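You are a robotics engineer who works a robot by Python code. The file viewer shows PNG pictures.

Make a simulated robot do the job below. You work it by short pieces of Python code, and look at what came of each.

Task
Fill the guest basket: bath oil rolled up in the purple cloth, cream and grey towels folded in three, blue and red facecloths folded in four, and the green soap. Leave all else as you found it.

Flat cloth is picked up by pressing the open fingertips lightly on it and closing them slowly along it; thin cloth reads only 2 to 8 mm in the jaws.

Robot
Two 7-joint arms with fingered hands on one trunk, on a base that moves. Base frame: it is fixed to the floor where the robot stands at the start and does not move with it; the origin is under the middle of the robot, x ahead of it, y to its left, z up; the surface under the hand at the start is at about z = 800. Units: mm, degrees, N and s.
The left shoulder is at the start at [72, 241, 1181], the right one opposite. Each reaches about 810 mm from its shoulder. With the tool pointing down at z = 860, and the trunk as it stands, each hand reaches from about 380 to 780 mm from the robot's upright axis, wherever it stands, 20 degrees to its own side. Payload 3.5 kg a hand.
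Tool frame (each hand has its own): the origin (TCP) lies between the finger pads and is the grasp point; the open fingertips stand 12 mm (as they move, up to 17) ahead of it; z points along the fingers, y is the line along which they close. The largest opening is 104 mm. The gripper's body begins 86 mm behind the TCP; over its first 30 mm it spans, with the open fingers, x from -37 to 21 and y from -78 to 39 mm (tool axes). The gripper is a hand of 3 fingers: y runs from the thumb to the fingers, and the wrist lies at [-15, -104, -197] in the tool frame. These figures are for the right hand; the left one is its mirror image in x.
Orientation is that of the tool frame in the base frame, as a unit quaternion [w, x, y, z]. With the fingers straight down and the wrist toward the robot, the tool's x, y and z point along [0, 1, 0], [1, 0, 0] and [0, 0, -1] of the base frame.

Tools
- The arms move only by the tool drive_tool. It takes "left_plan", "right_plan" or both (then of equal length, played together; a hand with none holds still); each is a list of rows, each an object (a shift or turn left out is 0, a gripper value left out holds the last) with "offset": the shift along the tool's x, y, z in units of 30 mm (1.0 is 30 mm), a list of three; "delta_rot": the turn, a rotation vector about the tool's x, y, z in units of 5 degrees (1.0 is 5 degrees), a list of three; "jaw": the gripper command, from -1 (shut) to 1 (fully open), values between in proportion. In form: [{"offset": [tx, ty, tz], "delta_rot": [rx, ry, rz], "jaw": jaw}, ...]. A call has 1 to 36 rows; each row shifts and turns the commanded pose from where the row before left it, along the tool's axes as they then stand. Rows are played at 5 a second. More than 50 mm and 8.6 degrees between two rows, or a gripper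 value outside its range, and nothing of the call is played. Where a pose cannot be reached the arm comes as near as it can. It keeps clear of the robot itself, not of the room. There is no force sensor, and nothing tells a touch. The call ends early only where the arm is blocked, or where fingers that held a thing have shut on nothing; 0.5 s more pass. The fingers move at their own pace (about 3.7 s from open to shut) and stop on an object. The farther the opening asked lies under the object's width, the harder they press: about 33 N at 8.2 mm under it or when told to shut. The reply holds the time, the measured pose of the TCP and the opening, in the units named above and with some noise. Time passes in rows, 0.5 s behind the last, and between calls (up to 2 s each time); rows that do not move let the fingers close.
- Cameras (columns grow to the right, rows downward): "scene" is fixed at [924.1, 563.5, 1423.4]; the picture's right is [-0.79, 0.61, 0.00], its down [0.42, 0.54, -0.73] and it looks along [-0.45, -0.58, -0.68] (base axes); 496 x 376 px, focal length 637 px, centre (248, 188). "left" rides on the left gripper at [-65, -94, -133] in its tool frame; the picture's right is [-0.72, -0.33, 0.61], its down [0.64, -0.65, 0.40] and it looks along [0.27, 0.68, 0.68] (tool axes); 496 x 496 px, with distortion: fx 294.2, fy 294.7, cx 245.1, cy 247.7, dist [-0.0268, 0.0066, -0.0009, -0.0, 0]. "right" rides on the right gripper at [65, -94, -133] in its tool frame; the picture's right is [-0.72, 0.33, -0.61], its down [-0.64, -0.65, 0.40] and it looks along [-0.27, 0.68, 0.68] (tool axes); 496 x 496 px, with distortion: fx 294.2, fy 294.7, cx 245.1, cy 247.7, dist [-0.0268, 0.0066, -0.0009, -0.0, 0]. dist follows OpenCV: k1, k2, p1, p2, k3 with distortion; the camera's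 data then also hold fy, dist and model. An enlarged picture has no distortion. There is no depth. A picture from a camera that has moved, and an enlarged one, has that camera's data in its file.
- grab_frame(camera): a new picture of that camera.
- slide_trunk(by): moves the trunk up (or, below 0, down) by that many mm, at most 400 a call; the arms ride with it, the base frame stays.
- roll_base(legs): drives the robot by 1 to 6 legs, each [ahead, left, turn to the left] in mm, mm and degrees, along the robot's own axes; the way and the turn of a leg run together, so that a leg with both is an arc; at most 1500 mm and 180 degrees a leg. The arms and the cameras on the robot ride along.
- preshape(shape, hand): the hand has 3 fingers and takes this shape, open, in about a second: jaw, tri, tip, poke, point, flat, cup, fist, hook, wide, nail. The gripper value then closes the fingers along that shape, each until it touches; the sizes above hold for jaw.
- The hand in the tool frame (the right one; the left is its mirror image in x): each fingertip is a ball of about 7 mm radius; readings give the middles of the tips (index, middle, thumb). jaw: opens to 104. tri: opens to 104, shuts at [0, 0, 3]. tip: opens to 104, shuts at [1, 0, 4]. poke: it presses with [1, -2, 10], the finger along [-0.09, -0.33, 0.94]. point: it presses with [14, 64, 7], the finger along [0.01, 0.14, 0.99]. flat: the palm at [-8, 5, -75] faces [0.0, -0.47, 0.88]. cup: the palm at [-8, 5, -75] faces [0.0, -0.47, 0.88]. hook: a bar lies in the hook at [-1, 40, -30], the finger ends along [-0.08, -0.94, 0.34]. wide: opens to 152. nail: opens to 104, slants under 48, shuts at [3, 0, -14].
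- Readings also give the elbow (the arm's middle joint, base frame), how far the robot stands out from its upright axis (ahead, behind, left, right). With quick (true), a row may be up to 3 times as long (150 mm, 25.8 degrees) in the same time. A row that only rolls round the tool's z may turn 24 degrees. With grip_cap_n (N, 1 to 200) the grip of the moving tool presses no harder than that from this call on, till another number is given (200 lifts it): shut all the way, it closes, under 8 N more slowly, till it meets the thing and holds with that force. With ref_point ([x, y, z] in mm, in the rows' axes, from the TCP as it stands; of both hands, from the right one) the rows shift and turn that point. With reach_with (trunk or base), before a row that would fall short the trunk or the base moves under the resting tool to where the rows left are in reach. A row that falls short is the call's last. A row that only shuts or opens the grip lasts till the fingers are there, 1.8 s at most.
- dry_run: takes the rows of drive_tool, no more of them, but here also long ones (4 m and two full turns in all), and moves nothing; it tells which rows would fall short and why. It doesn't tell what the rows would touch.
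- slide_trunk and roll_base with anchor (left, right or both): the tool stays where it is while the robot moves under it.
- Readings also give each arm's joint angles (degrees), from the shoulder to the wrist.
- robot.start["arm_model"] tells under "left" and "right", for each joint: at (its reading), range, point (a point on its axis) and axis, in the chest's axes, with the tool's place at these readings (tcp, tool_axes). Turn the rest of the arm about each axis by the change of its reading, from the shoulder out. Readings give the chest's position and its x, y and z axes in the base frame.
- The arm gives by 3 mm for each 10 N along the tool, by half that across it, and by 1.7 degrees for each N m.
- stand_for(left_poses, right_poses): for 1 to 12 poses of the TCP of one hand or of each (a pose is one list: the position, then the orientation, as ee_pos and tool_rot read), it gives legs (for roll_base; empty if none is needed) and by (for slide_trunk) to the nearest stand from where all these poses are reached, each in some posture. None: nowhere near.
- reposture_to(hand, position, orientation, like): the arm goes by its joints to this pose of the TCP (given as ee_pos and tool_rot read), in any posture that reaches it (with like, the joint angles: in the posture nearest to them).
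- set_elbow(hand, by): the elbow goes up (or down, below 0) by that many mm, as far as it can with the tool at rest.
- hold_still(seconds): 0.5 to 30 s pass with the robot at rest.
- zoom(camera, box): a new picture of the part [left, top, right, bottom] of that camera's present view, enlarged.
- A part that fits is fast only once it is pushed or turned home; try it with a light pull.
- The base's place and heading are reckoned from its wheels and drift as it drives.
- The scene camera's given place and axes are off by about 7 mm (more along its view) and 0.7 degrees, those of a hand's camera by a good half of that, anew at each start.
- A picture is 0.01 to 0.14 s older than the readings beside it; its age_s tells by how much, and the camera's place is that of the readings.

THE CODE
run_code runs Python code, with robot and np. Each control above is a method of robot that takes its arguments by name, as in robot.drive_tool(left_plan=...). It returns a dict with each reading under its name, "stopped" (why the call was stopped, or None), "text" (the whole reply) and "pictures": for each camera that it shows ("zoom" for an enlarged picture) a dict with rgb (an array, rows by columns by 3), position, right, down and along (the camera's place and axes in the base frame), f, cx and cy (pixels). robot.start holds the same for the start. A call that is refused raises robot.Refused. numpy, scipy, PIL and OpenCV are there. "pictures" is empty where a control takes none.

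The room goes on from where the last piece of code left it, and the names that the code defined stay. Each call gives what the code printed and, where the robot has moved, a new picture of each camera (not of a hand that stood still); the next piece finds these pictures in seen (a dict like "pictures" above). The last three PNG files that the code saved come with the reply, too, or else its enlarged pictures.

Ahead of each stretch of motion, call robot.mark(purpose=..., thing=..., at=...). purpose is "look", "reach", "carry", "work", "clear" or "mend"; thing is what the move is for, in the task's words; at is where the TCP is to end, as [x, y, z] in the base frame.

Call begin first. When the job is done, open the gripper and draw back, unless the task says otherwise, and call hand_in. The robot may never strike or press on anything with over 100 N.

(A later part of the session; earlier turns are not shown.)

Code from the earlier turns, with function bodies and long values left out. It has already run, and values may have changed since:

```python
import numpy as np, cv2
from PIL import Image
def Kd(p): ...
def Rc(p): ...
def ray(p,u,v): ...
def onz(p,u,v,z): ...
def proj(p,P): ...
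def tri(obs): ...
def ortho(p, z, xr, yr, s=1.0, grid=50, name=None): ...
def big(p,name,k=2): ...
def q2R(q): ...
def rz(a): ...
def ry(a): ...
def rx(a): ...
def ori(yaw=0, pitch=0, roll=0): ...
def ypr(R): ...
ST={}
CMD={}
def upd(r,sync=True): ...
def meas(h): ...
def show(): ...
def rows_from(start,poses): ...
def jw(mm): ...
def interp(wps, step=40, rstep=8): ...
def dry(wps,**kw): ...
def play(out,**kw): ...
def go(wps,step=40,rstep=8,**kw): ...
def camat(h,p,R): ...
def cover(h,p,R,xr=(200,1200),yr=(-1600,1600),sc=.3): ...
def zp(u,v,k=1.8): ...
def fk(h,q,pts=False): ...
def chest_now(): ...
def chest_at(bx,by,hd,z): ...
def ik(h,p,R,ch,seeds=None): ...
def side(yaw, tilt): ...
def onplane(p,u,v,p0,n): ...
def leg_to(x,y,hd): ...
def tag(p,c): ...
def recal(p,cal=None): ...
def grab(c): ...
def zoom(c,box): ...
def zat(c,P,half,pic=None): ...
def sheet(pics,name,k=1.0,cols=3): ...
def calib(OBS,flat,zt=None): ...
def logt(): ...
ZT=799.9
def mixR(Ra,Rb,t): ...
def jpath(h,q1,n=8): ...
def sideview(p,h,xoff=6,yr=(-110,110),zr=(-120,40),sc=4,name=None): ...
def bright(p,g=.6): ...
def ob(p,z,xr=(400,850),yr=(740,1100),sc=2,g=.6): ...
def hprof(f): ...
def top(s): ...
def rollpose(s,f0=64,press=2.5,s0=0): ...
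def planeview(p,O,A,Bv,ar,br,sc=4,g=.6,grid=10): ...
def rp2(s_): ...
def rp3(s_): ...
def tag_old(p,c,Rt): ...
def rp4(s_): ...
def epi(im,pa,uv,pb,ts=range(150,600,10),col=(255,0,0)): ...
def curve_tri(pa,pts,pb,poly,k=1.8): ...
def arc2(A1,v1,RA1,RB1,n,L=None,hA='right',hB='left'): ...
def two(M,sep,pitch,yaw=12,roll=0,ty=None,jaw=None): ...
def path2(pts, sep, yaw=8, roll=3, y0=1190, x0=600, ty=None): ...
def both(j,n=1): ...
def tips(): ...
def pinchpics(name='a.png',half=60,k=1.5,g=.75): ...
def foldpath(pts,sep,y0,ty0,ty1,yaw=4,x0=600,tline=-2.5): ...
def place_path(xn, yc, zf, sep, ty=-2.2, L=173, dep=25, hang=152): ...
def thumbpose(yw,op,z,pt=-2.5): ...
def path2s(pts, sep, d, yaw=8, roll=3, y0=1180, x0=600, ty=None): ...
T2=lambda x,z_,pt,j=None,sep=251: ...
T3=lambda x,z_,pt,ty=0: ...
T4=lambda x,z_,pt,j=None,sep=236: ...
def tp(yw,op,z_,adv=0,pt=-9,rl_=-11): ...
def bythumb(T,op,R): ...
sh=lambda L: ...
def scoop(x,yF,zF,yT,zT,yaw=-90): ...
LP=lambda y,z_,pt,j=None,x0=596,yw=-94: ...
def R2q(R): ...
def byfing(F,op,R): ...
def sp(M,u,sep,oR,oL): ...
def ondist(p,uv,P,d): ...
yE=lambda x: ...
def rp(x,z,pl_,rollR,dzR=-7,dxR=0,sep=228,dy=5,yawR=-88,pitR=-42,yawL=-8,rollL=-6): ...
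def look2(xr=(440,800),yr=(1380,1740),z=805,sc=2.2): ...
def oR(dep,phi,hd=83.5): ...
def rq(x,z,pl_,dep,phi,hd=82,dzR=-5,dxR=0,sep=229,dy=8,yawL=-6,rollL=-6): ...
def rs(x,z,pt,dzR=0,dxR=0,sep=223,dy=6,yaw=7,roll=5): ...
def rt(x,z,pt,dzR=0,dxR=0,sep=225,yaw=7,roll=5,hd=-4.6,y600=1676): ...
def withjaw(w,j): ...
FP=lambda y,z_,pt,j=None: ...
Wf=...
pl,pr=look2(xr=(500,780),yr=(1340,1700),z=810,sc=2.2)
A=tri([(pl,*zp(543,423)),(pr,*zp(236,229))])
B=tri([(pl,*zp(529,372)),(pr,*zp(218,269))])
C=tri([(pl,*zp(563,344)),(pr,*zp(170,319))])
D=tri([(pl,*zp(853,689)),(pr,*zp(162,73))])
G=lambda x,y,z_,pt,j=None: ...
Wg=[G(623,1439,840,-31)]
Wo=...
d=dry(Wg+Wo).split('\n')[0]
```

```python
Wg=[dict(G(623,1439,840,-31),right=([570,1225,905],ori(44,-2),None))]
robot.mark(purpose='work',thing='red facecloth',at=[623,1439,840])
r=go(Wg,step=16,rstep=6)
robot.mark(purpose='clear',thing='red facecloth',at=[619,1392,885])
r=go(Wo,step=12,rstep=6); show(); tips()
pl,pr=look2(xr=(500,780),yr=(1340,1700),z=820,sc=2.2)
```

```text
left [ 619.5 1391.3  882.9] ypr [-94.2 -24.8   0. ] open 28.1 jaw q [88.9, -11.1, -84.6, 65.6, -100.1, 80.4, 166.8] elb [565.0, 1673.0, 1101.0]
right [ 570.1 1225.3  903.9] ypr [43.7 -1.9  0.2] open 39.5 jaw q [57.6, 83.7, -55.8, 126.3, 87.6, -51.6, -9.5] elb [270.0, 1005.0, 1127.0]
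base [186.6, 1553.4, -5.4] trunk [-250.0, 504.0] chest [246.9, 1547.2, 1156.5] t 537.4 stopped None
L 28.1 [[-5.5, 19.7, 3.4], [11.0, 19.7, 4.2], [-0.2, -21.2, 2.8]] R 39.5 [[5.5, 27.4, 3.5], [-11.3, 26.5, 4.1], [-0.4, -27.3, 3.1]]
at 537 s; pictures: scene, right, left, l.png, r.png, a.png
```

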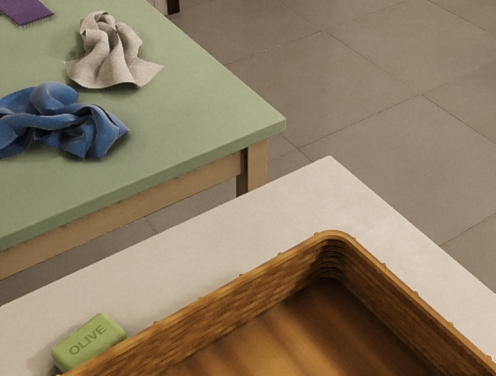

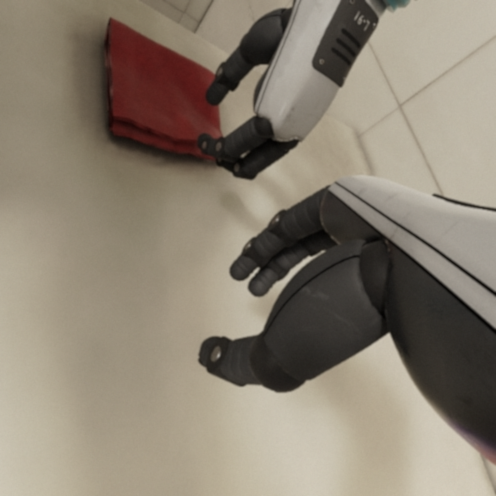

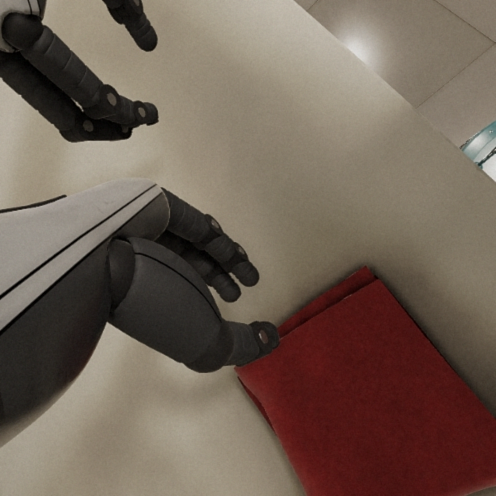

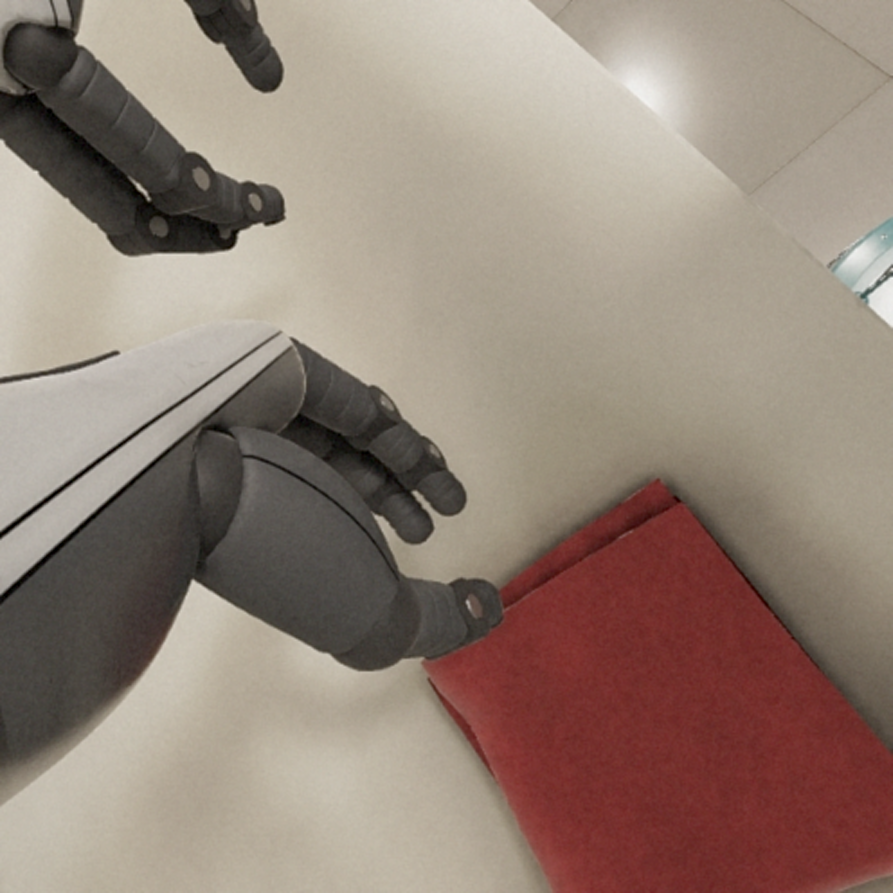

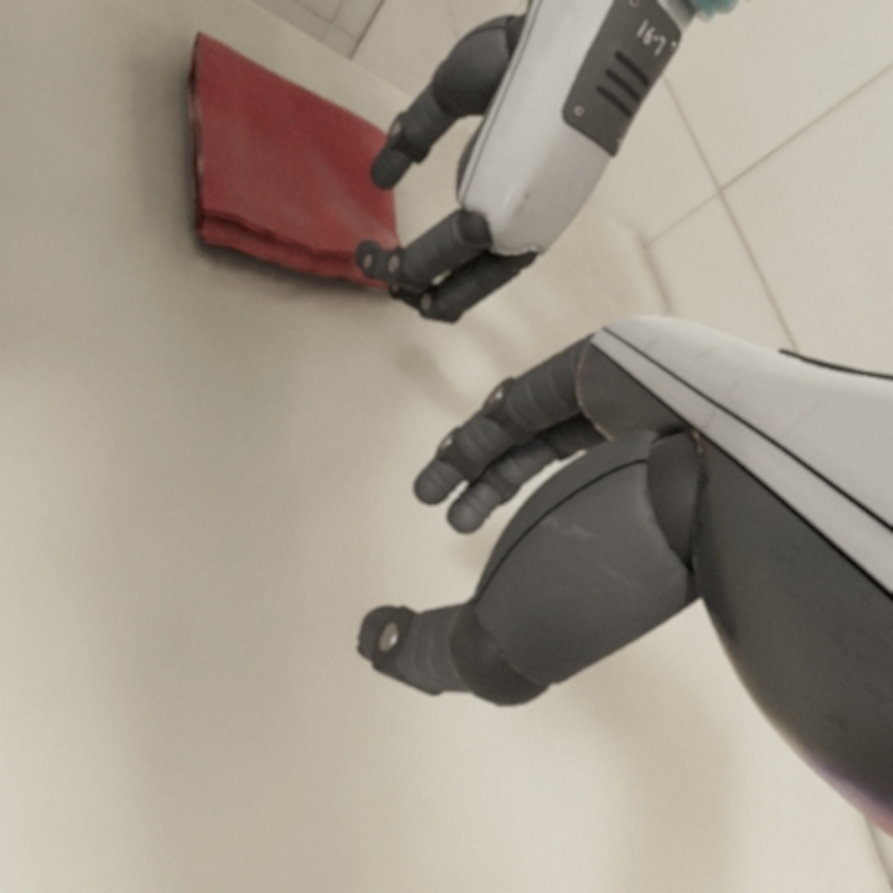

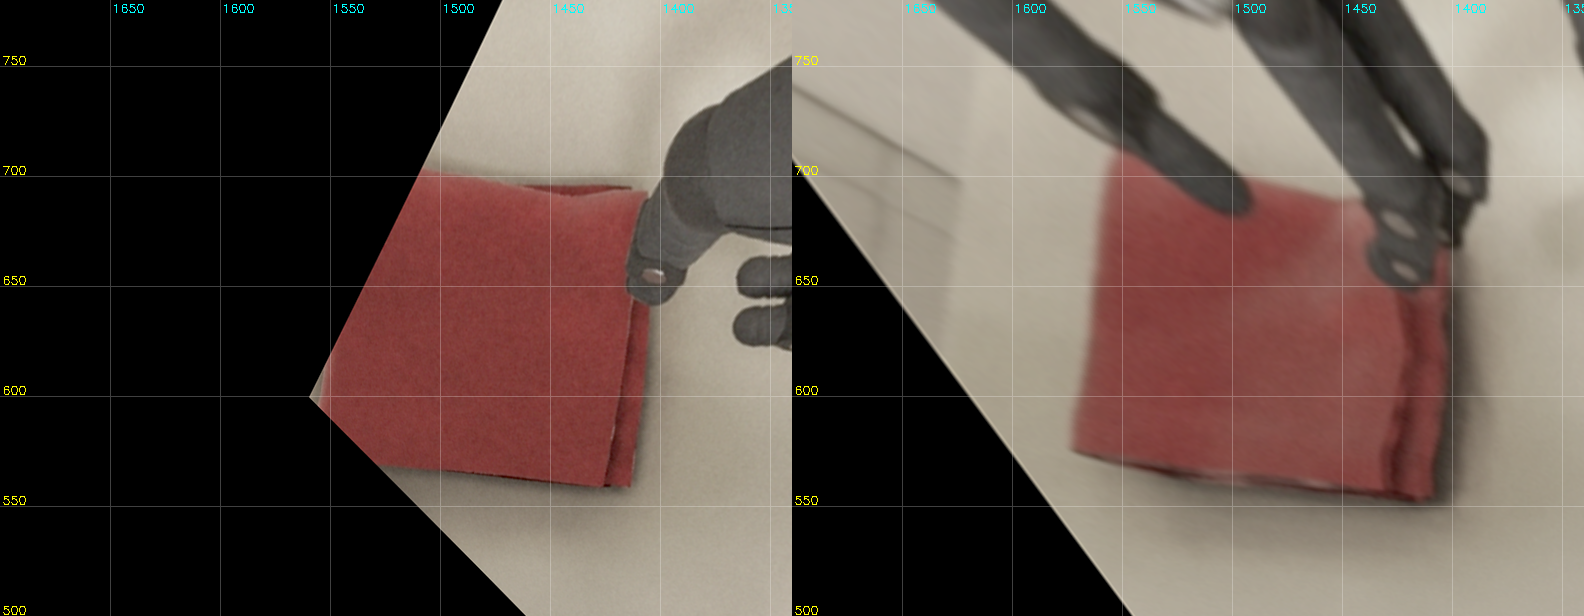

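```python
s0=scoop(636,1504,826.5,1562,808,yaw=-94)
print(s0[0],ypr(s0[1]),(s0[2]+1)*52)
Wp=[{'left':([626,1460,890],ori(-94,-5),jw(44))},{'left':(s0[0]+[0,2,34],s0[1],s0[2])}]
d=dry(Wp).split('\n')[0]; print(d)
if d.startswith('every'):
    robot.mark(purpose='reach',thing='red facecloth',at=[float(v) for v in s0[0]])
    r=go(Wp,step=25,rstep=7); show()
    pl,pr=look2(xr=(500,780),yr=(1340,1700),z=818,sc=2.2)
```

```text
[ 636.07631175 1534.09130882  820.67975532] [-94.   17.7   0. ] 45.878978309429606
every row is in reach
left [ 636.2 1535.9  851.9] ypr [-93.9  17.8  -0.4] open 46.0 jaw q [62.6, 37.9, -68.0, 101.4, -83.2, 48.3, 135.5] elb [512.0, 1929.0, 1008.0]
right [ 570.2 1225.2  904. ] ypr [43.7 -1.9  0.2] open 39.5 jaw q [57.6, 83.7, -55.8, 126.3, 87.6, -51.6, -9.5] elb [270.0, 1005.0, 1127.0]
base [186.6, 1553.4, -5.4] trunk [-250.0, 504.0] chest [247.1, 1547.2, 1156.5] t 539.3 stopped None
at 539 s; pictures: scene, left, l.png, r.png, a.png
```

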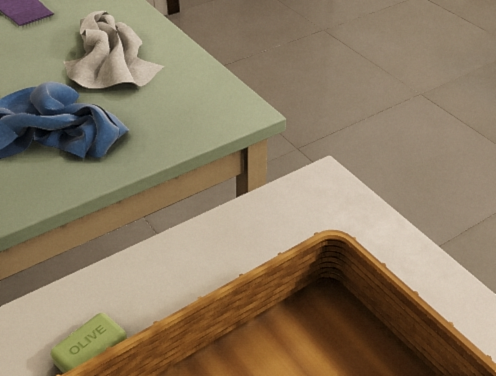

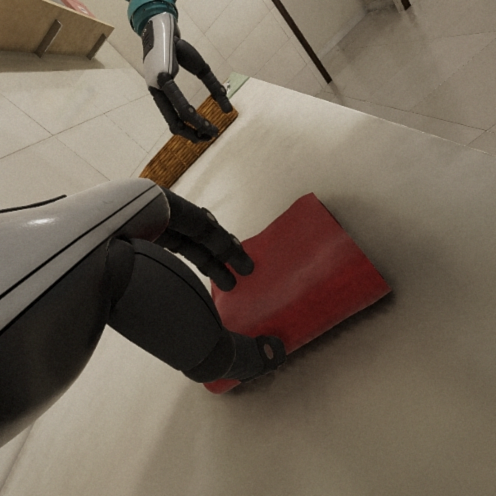

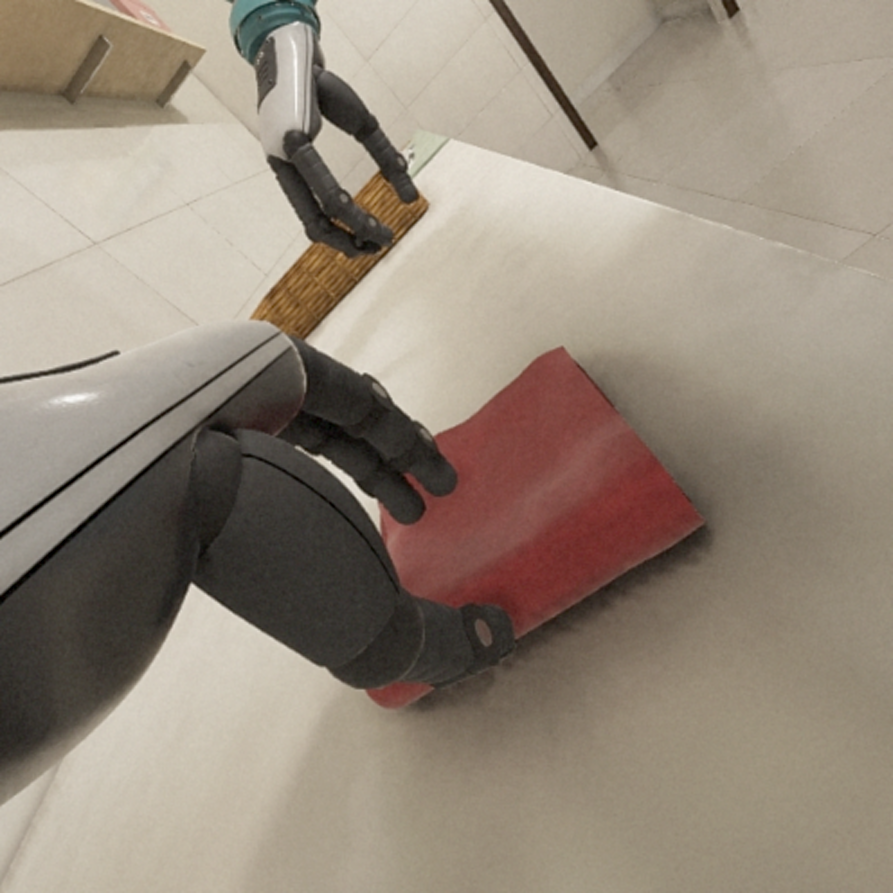

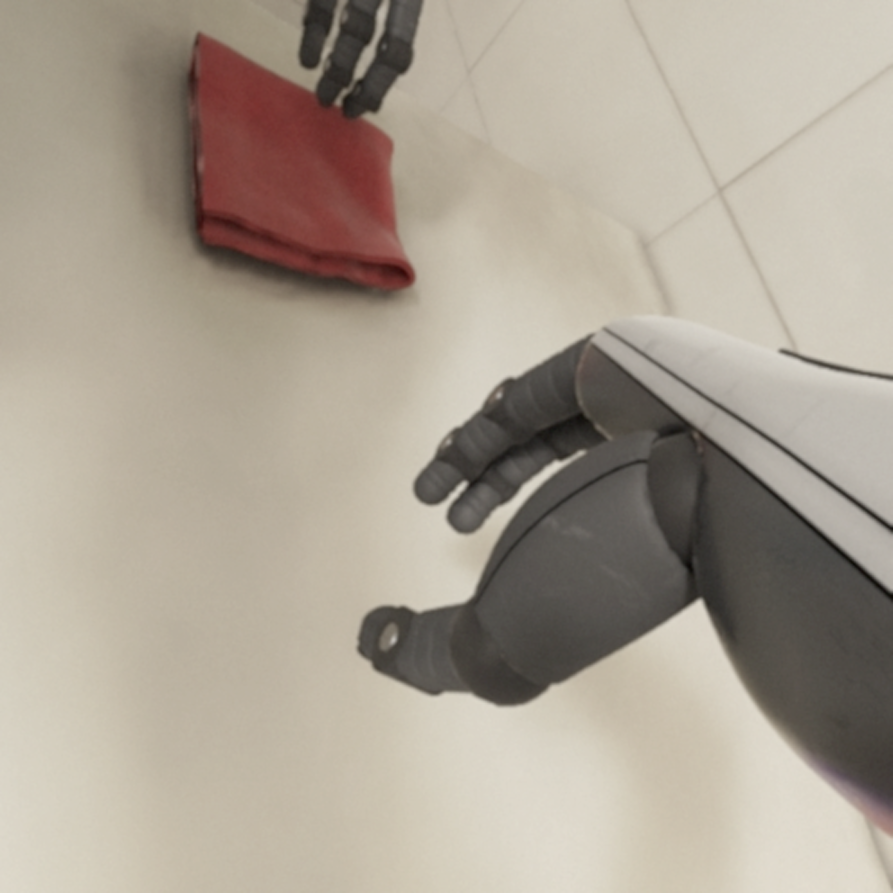

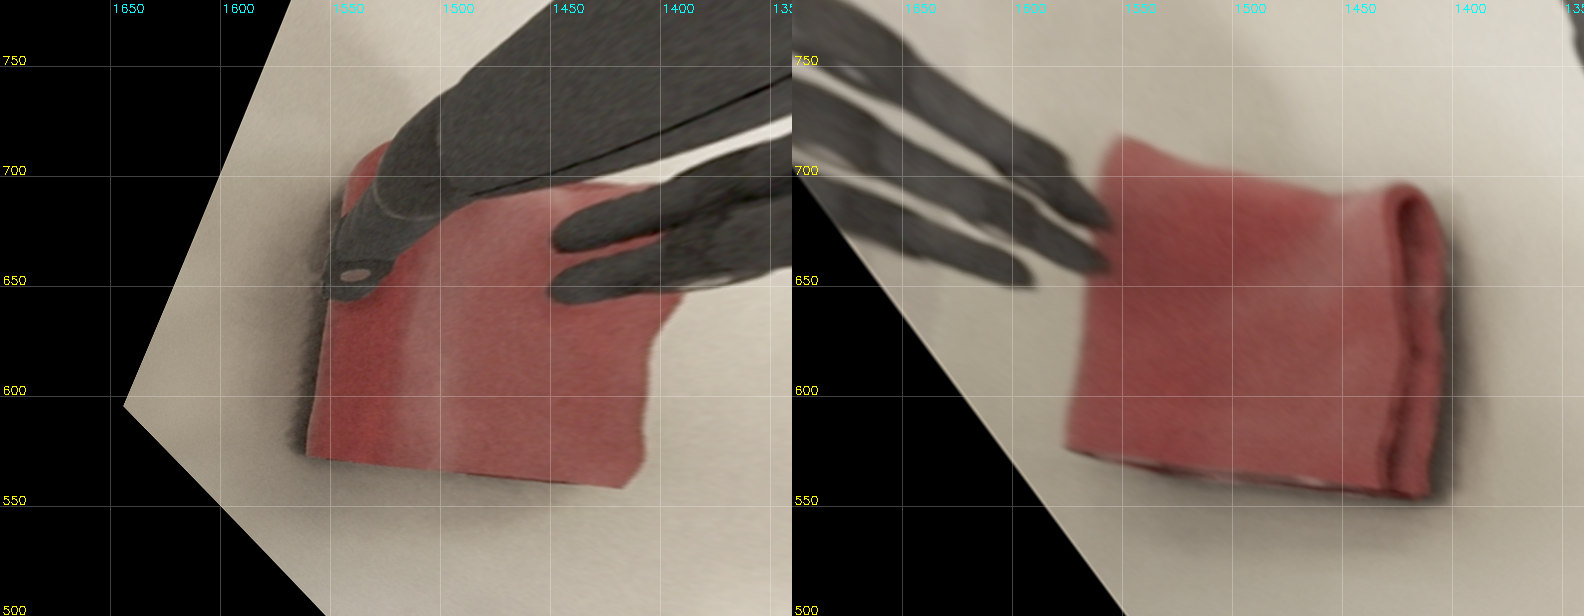

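```python
S=[{'left':scoop(639,1508,826.5,1566,808,yaw=-94)},{'left':scoop(639,1508,826.5,1546,808,yaw=-94),'n':5},{'left':scoop(639,1508,827,1528,808.3,yaw=-94),'n':5}]
for w in S: print(w['left'][0].round(1),ypr(w['left'][1]),round((w['left'][2]+1)*52,1))
d=dry(S).split('\n')[0]; print(d)
if d.startswith('every'):
    robot.mark(purpose='reach',thing='red facecloth',at=[float(v) for v in S[-1]['left'][0]])
    r=go(S,step=12,rstep=6); show(); tips()
    pl,pr=look2(xr=(500,780),yr=(1340,1700),z=818,sc=2.2)
```

```text
[ 639.1 1538.1  820.7] [-94.   17.7   0. ] 45.9
[ 639.1 1528.6  820.5] [-94.  26.   0.] 27.3
[ 639.2 1520.5  820.3] [-94.   43.1   0. ] 12.4
every row is in reach
left [ 639.1 1520.3  817.8] ypr [-93.9  43.1  -0.1] open 12.2 jaw q [41.4, 31.2, -51.4, 85.3, -55.9, 49.9, 92.6] elb [457.0, 1907.0, 933.0]
right [ 570.  1225.6  904.2] ypr [44.2 -2.   0.1] open 39.5 jaw q [57.6, 83.7, -55.7, 126.2, 88.0, -51.7, -10.3] elb [270.0, 1005.0, 1127.0]
base [186.6, 1553.5, -5.4] trunk [-250.0, 504.0] chest [246.9, 1547.4, 1156.5] t 542.3 stopped None
L 12.2 [[-7.1, 13.9, 3.8], [10.5, 12.0, 4.4], [-1.5, -9.8, 2.1]] R 39.5 [[5.5, 27.4, 3.5], [-11.3, 26.5, 4.1], [-0.4, -27.3, 3.1]]
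at 542 s; pictures: scene, left, l.png, r.png, a.png
```

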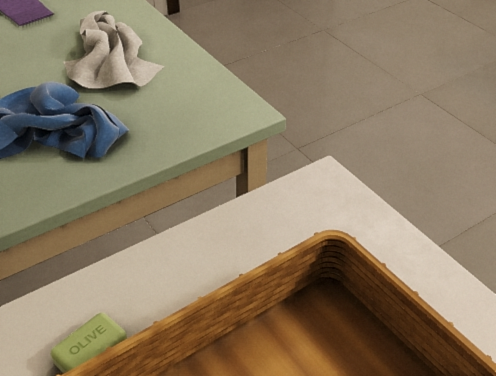

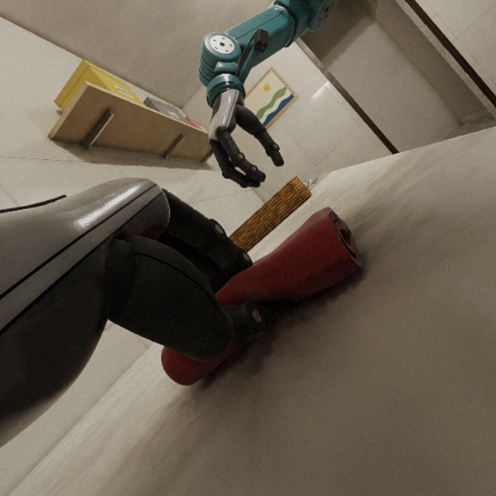

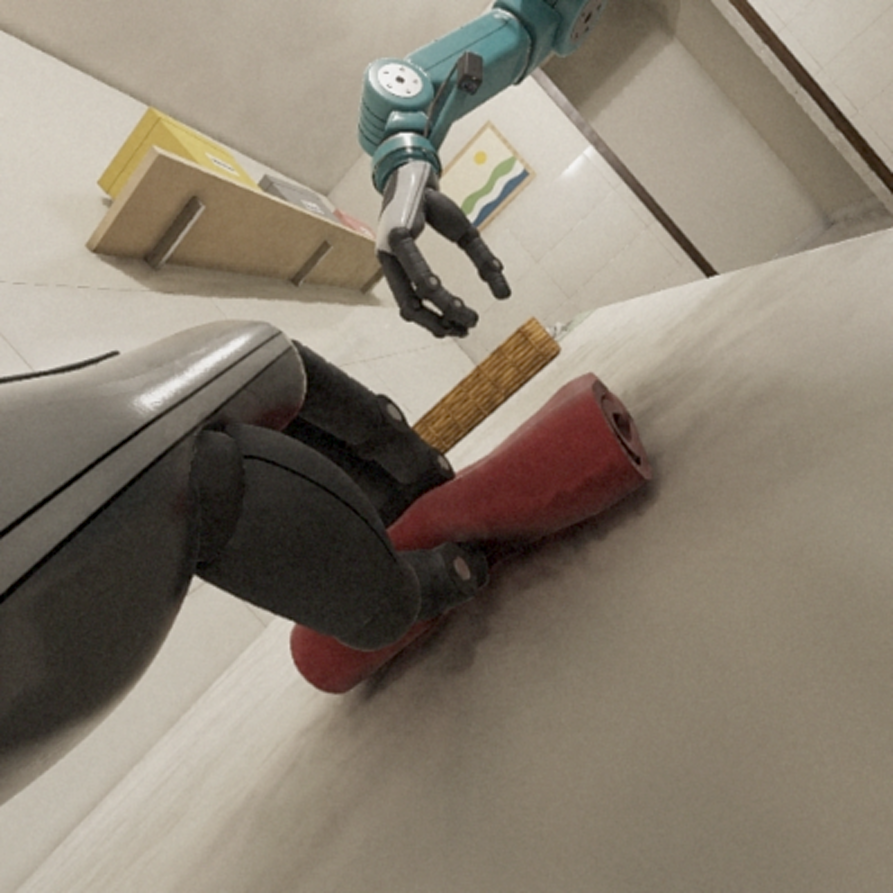

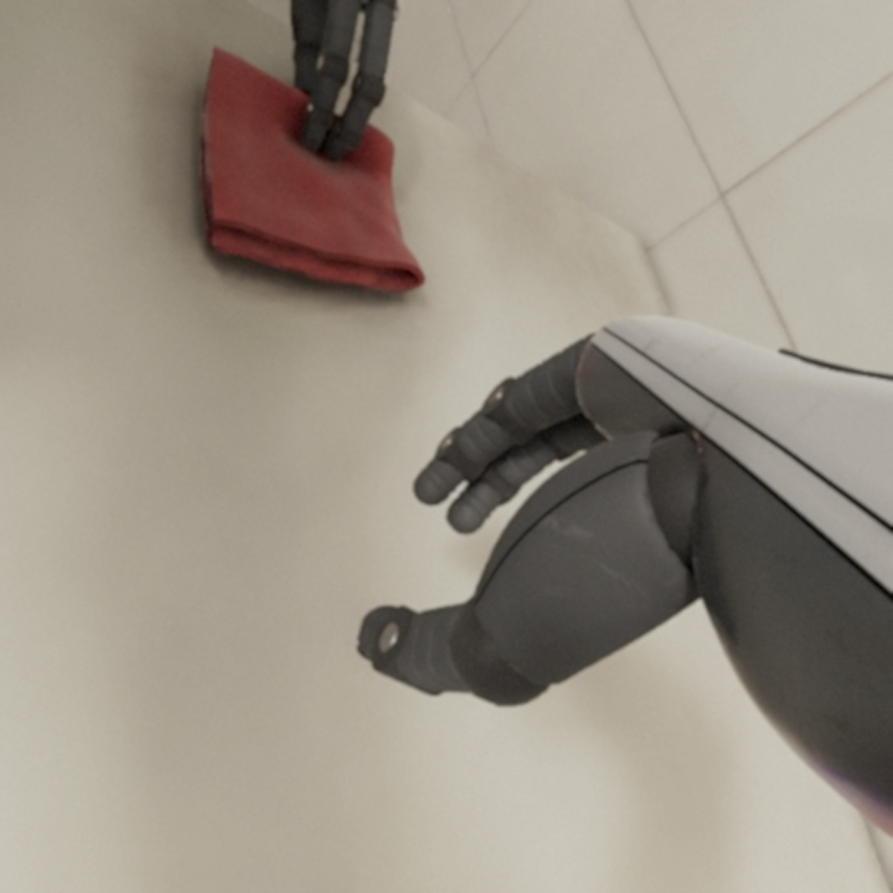

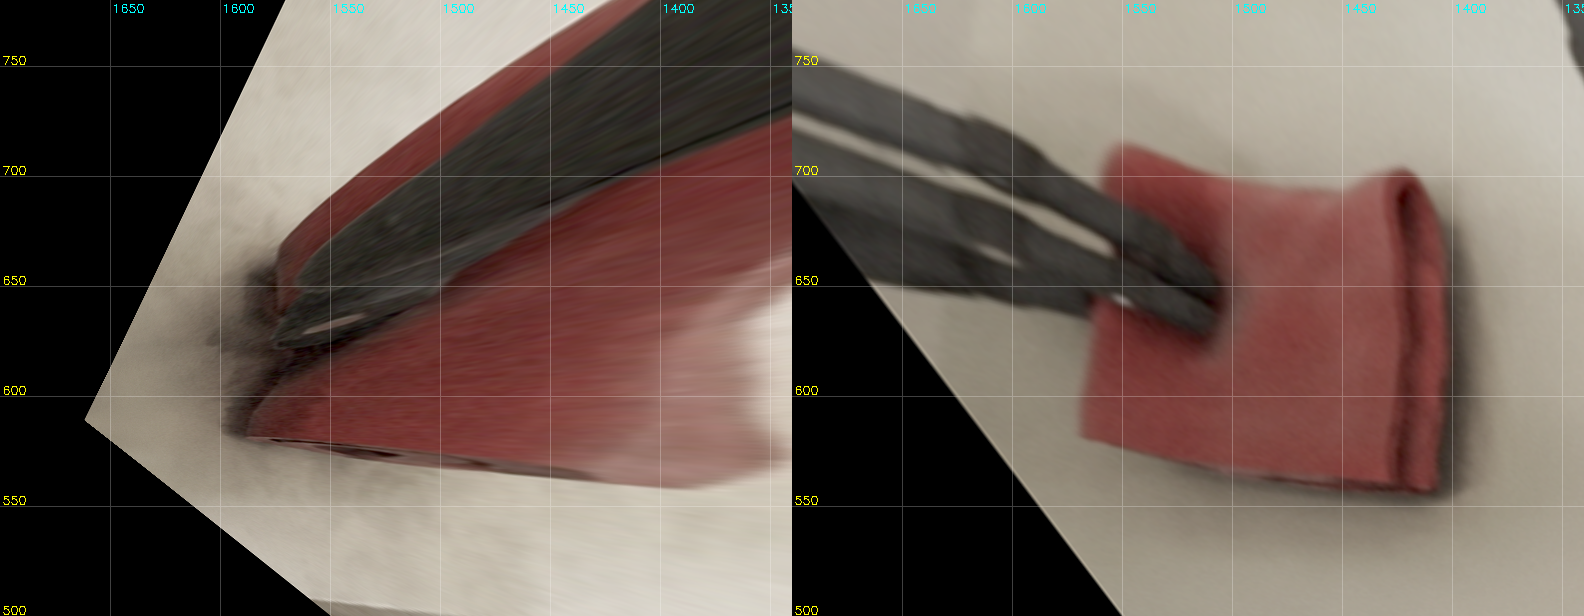

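```python
p0,R0_=CMD['left']
robot.mark(purpose='reach',thing='red facecloth',at=[float(v) for v in p0])
r=go([{'left':(p0+[0,0,3],R0_,-1),'n':3},{'left':(None,None,-1),'n':1}],grip_cap_n=18); tips()
Wu=[{'left':([637,1506,870],ori(-94,41),None)},{'left':([634,1475,950],ori(-94,37),None)},{'left':([632,1462,1030],ori(-94,35),None)}]
d=dry(Wu).split('\n')[0]; print(d)
if d.startswith('every'):
    robot.mark(purpose='carry',thing='red facecloth',at=[632,1462,1030])
    r=go(Wu,step=18,rstep=6); show(); tips()
    pl,pr=look2(xr=(500,780),yr=(1340,1700),z=818,sc=1.2)
```

```text
L 9.5 [[-7.1, 13.9, 3.8], [9.9, 11.1, 4.0], [-1.5, -9.8, 2.1]] R 39.5 [[5.5, 27.4, 3.5], [-11.3, 26.5, 4.1], [-0.4, -27.3, 3.1]]
every row is in reach
left [ 632.  1460.9 1027.4] ypr [-94.   35.4  -0.2] open 8.7 jaw q [75.2, 32.8, -63.4, 106.2, -72.8, 41.5, 145.8] elb [549.0, 1904.0, 1054.0]
right [ 570.1 1225.5  904.1] ypr [44.3 -2.   0.1] open 39.5 jaw q [57.6, 83.7, -55.8, 126.2, 88.0, -51.7, -10.2] elb [270.0, 1005.0, 1127.0]
base [186.6, 1553.4, -5.4] trunk [-250.0, 504.0] chest [247.0, 1547.4, 1156.5] t 546.4 stopped None
L 8.7 [[-7.4, 11.9, 4.1], [10.0, 10.2, 3.3], [-2.1, -8.5, 2.2]] R 39.5 [[5.5, 27.4, 3.5], [-11.3, 26.5, 4.1], [-0.4, -27.3, 3.1]]
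at 547 s; pictures: scene, left, l.png, r.png, a.png
```

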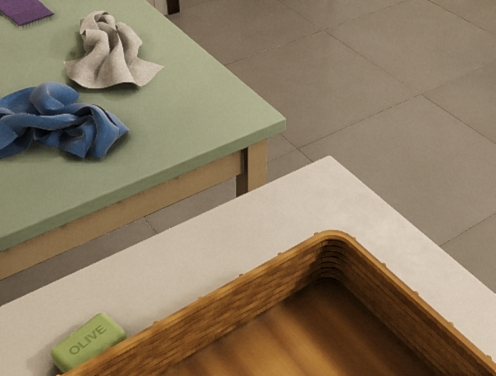

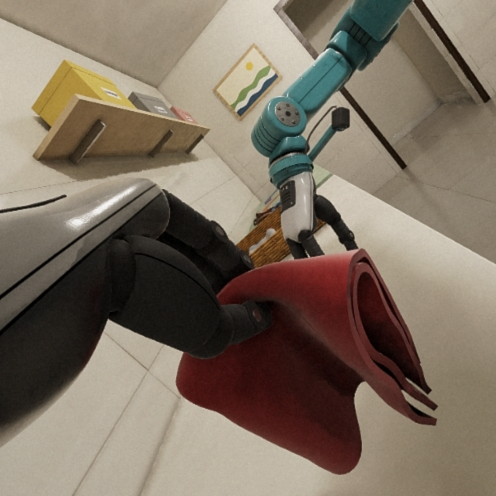

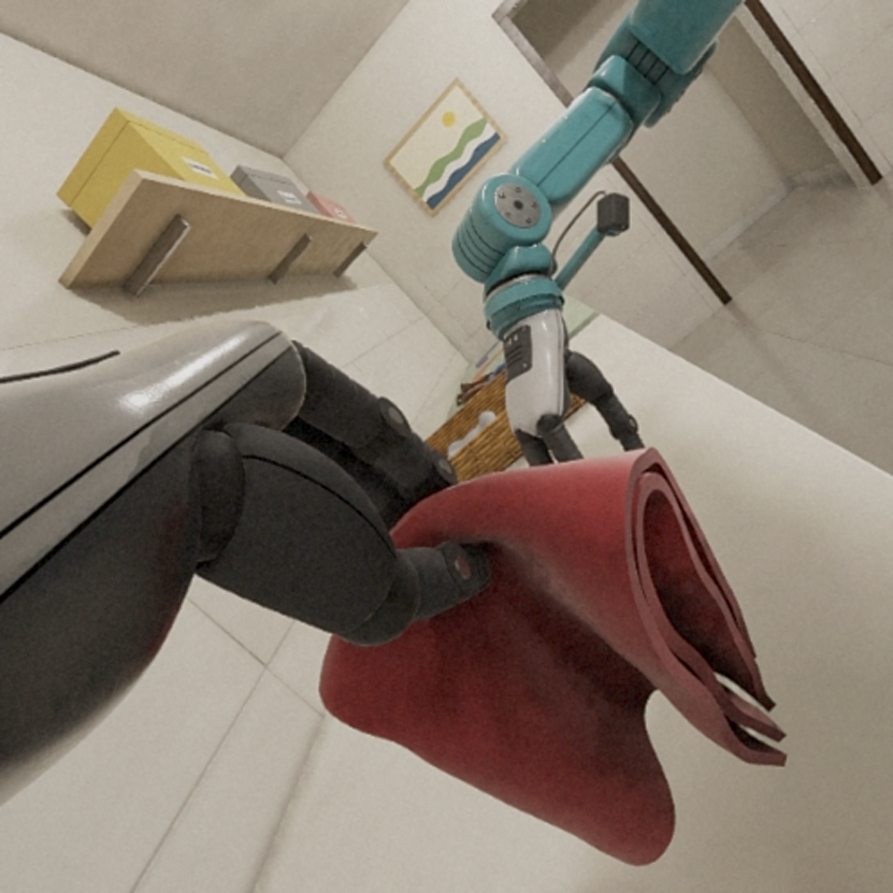

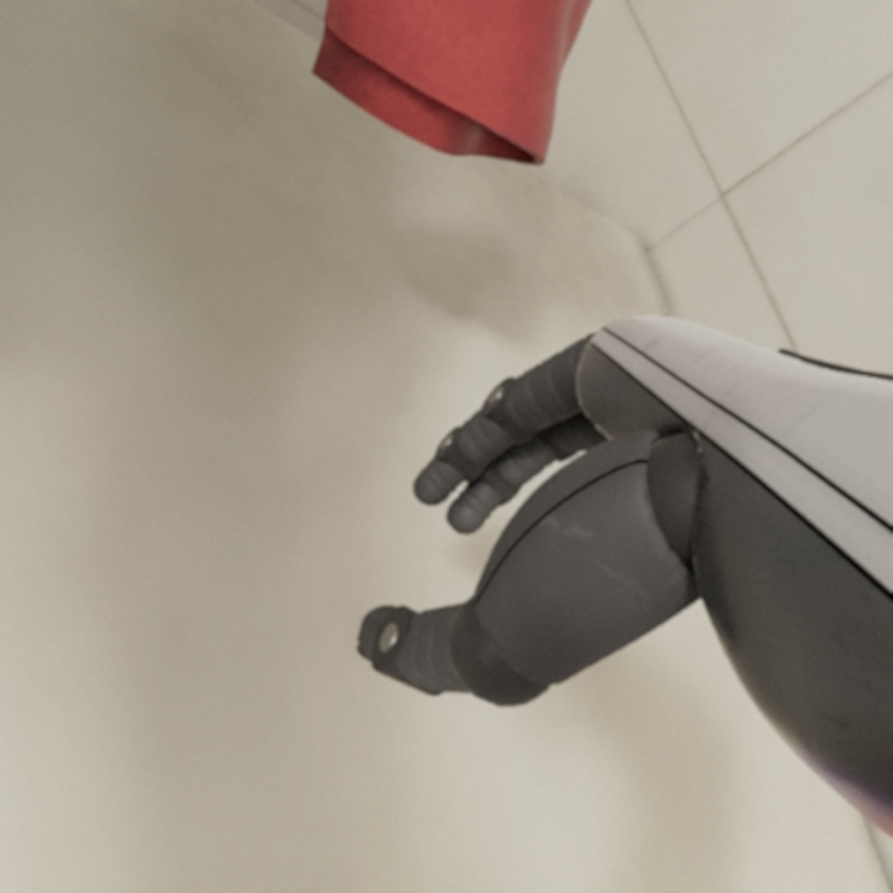

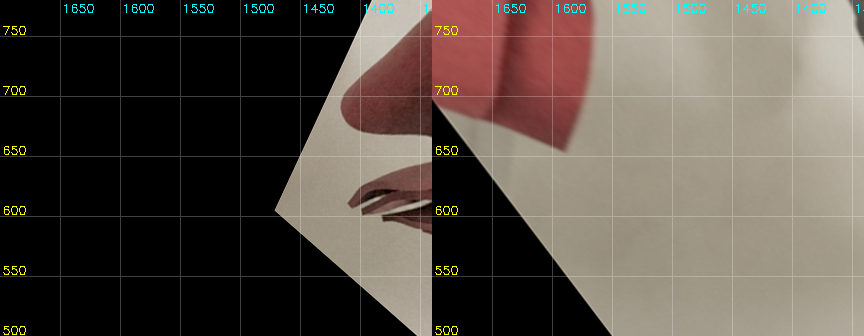

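```python
Wu=[{'left':([636,1430,1066],ori(-94,40),None),'right':([640,1190,1030],ori(36,-2),jw(60))}]
d=dry(Wu).split('\n')[0]; print(d)
if d.startswith('every'):
    robot.mark(purpose='carry',thing='red facecloth',at=[560,175,1066])
    r=go(Wu,step=25,rstep=6)
    leg=leg_to(112,305,-5.6); print(leg)
    r=robot.roll_base(legs=[leg]); upd(r); show(); tips()
    pl=grab('left');pr=grab('right');ps=grab('scene')
    for n,p in(('l',pl),('r',pr),('s',ps)):
        Image.fromarray(cv2.resize(bright(p,.7),None,fx=1.8,fy=1.8,interpolation=cv2.INTER_CUBIC)).save(n+'.png')
```

```text
every row is in reach
[45.40686562330811, -1249.9022467994316, -0.1999999999999993]
left [ 567.8  160.9 1063.7] ypr [-94.2  39.8   0. ] open 8.7 jaw q [77.7, 27.8, -62.5, 103.3, -72.9, 38.9, 148.1] elb [496.0, 611.0, 1061.0]
right [ 570.2  -77.2 1029.4] ypr [36.  -2.1  0.2] open 58.5 jaw q [75.4, 71.2, -45.4, 109.3, 93.7, -77.8, -6.2] elb [263.0, -249.0, 1123.0]
base [117.9, 285.6, -5.4] trunk [-250.0, 504.0] chest [179.5, 281.5, 1156.5] t 556.4 stopped None
L 8.7 [[-6.3, 12.1, 3.5], [11.9, 9.5, 3.9], [-2.2, -9.0, 1.2]] R 58.5 [[6.0, 36.1, 3.7], [-11.9, 37.1, 3.6], [0.4, -38.6, 3.4]]
at 557 s; pictures: scene, right, left, l.png, r.png, s.png
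```

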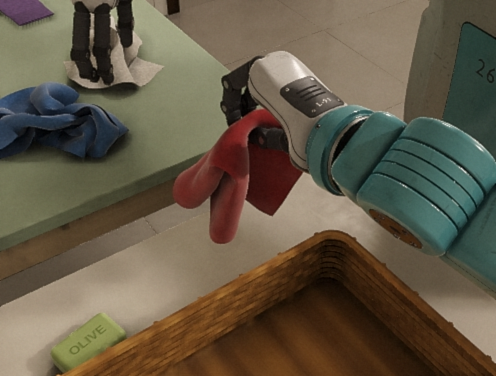

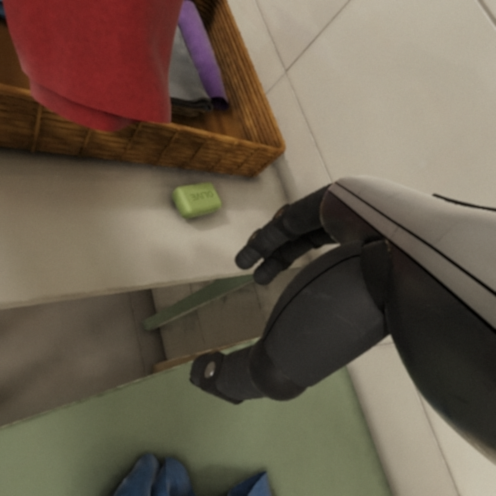

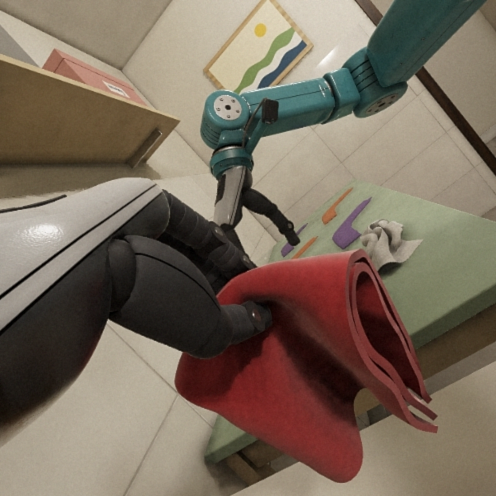

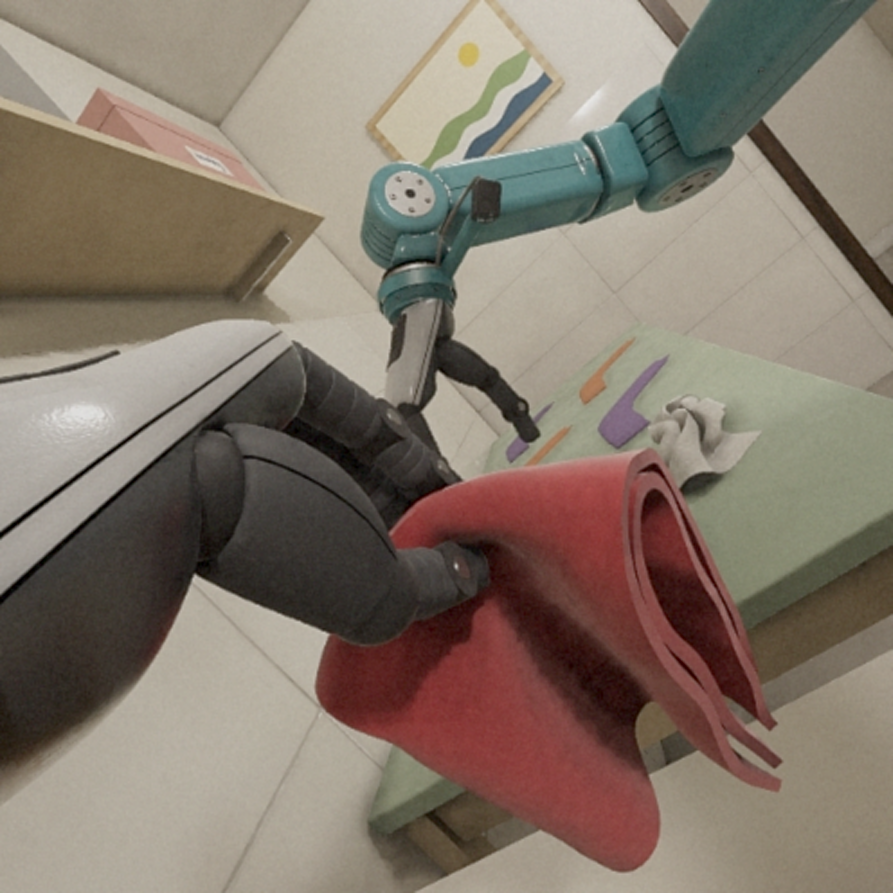

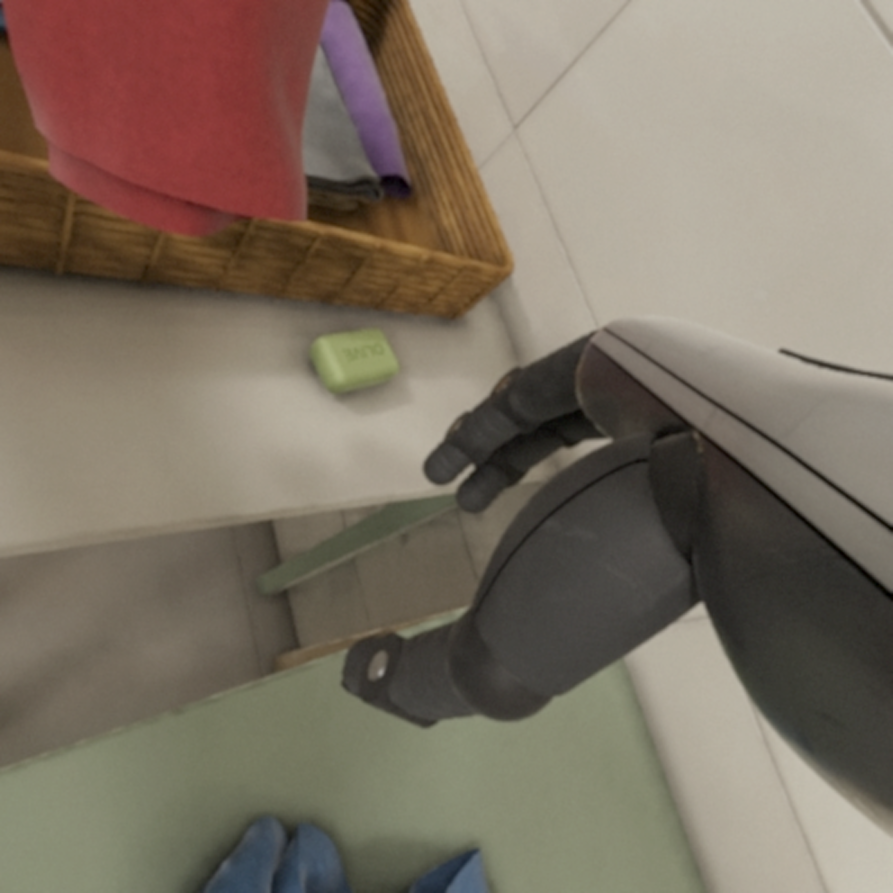

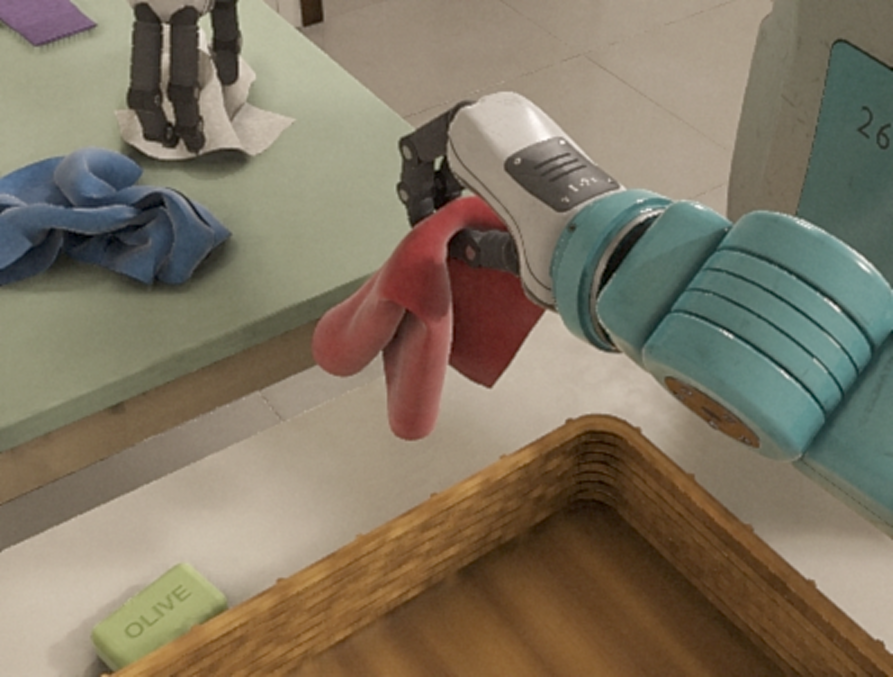

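```python
from scipy.optimize import least_squares
print('rim R cam',[onz(pr,*zp(*uv),890).round(0) for uv in [(0,160),(330,232),(505,268)]])
print('foot R cam',[onz(pr,*zp(*uv),ZT).round(0) for uv in [(0,268),(250,295),(455,318)]])
soapR=onz(pr,*zp(361,352),824); soapS=onz(ps,*zp(158,610),824); print(soapR,soapS)
Lp,Lr=meas('left');Rp,Rr_=meas('right')
rt_=[Rp+Rr_@np.array(t) for t in ST['right_fingertips']]
pts=[(soapR,(158,610)),(rt_[0],(187,141)),(rt_[1],(168,134)),(rt_[2],(227,72))]
def toorig(P,v): return rz(v[2])@(np.array(P)-[600,200,0])+[600+v[0],200+v[1],0]
def res(v): return np.concatenate([proj(ps,toorig(P,v))-np.array(zp(*uv)) for P,uv in pts])
sol=least_squares(res,[0,0,0]); print(sol.x,res(sol.x).round(1))
v=sol.x
def tonow(P): return rz(-v[2])@(np.array(P)-[600+v[0],200+v[1],0])+[600,200,0]
print('rim inner (scene)',[tonow(onz(ps,*zp(*uv),890)).round(0) for uv in [(150,672),(400,535),(575,432),(600,428),(625,440),(750,550),(880,668)]])
print('floor edge (scene)',[tonow(onz(ps,*zp(*uv),807.5)).round(0) for uv in [(285,672),(450,572),(575,500),(600,505),(700,597),(780,672)]])
```

```text
rim R cam [array([514., 193., 890.]), array([712., 175., 890.]), array([922., 160., 890.])]
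foot R cam [array([515., 192., 800.]), array([681., 178., 800.]), array([926., 157., 800.])]
[752.98749013 105.52218092 824.        ] [818.30566247 140.49164954 824.        ]
[62.95718827 30.39018261  3.16386295] [-0.4  3.7  2.8 -3.8 -1.8 -1.3 -0.6 -1.1]
rim inner (scene) [array([787., 178., 890.]), array([633., 195., 890.]), array([500., 205., 890.]), array([485., 213., 890.]), array([481., 230., 890.]), array([490., 334., 890.]), array([499., 426., 890.])]
floor edge (scene) [array([712., 178., 807.]), array([590., 189., 807.]), array([486., 201., 807.]), array([476., 215., 807.]), array([483., 307., 807.]), array([488., 373., 807.])]
at 557 s; pictures: none, as the robot has not moved
```

```python
RP=lambda y,z_,pt,j=None:{'left':([574+0.087*(y-300),y,z_],ori(-95,pt),j)}
W1=[RP(132,1035,40),RP(140,1008,40),RP(185,985,40),RP(235,955,38),RP(275,928,33)]
W2=[RP(310,900,26),RP(336,868,18),RP(354,836,10)]
d=dry(W1+W2).split('\n')[0]; print(d)
def look3():
    pl=grab('left');pr=grab('right');ps=grab('scene')
    for n,p in(('l',pl),('r',pr),('s',ps)):
        Image.fromarray(cv2.resize(bright(p,.7),None,fx=1.8,fy=1.8,interpolation=cv2.INTER_CUBIC)).save(n+'.png')
    return pl,pr,ps
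if d.startswith('every'):
    robot.mark(purpose='carry',thing='red facecloth',at=[579,354,836])
    r=go(W1,step=16,rstep=6); show(); tips()
    pl,pr,ps=look3()
```

```text
every row is in reach
left [571.5 274.5 928.4] ypr [-94.8  33.2  -0.4] open 8.4 jaw q [59.9, 43.0, -59.1, 104.1, -63.8, 46.5, 122.7] elb [431.0, 687.0, 1012.0]
right [ 570.2  -77.7 1029.3] ypr [36.  -2.1  0.2] open 58.5 jaw q [75.4, 71.2, -45.4, 109.3, 93.7, -77.8, -6.2] elb [263.0, -249.0, 1123.0]
base [117.9, 285.3, -5.4] trunk [-250.0, 504.0] chest [179.5, 281.0, 1156.5] t 562.4 stopped None
L 8.4 [[-6.3, 12.1, 3.5], [11.0, 8.4, 3.5], [-1.8, -9.4, 1.5]] R 58.5 [[6.0, 36.1, 3.7], [-11.9, 37.1, 3.6], [0.4, -38.6, 3.4]]
at 563 s; pictures: scene, left, l.png, r.png, s.png
```

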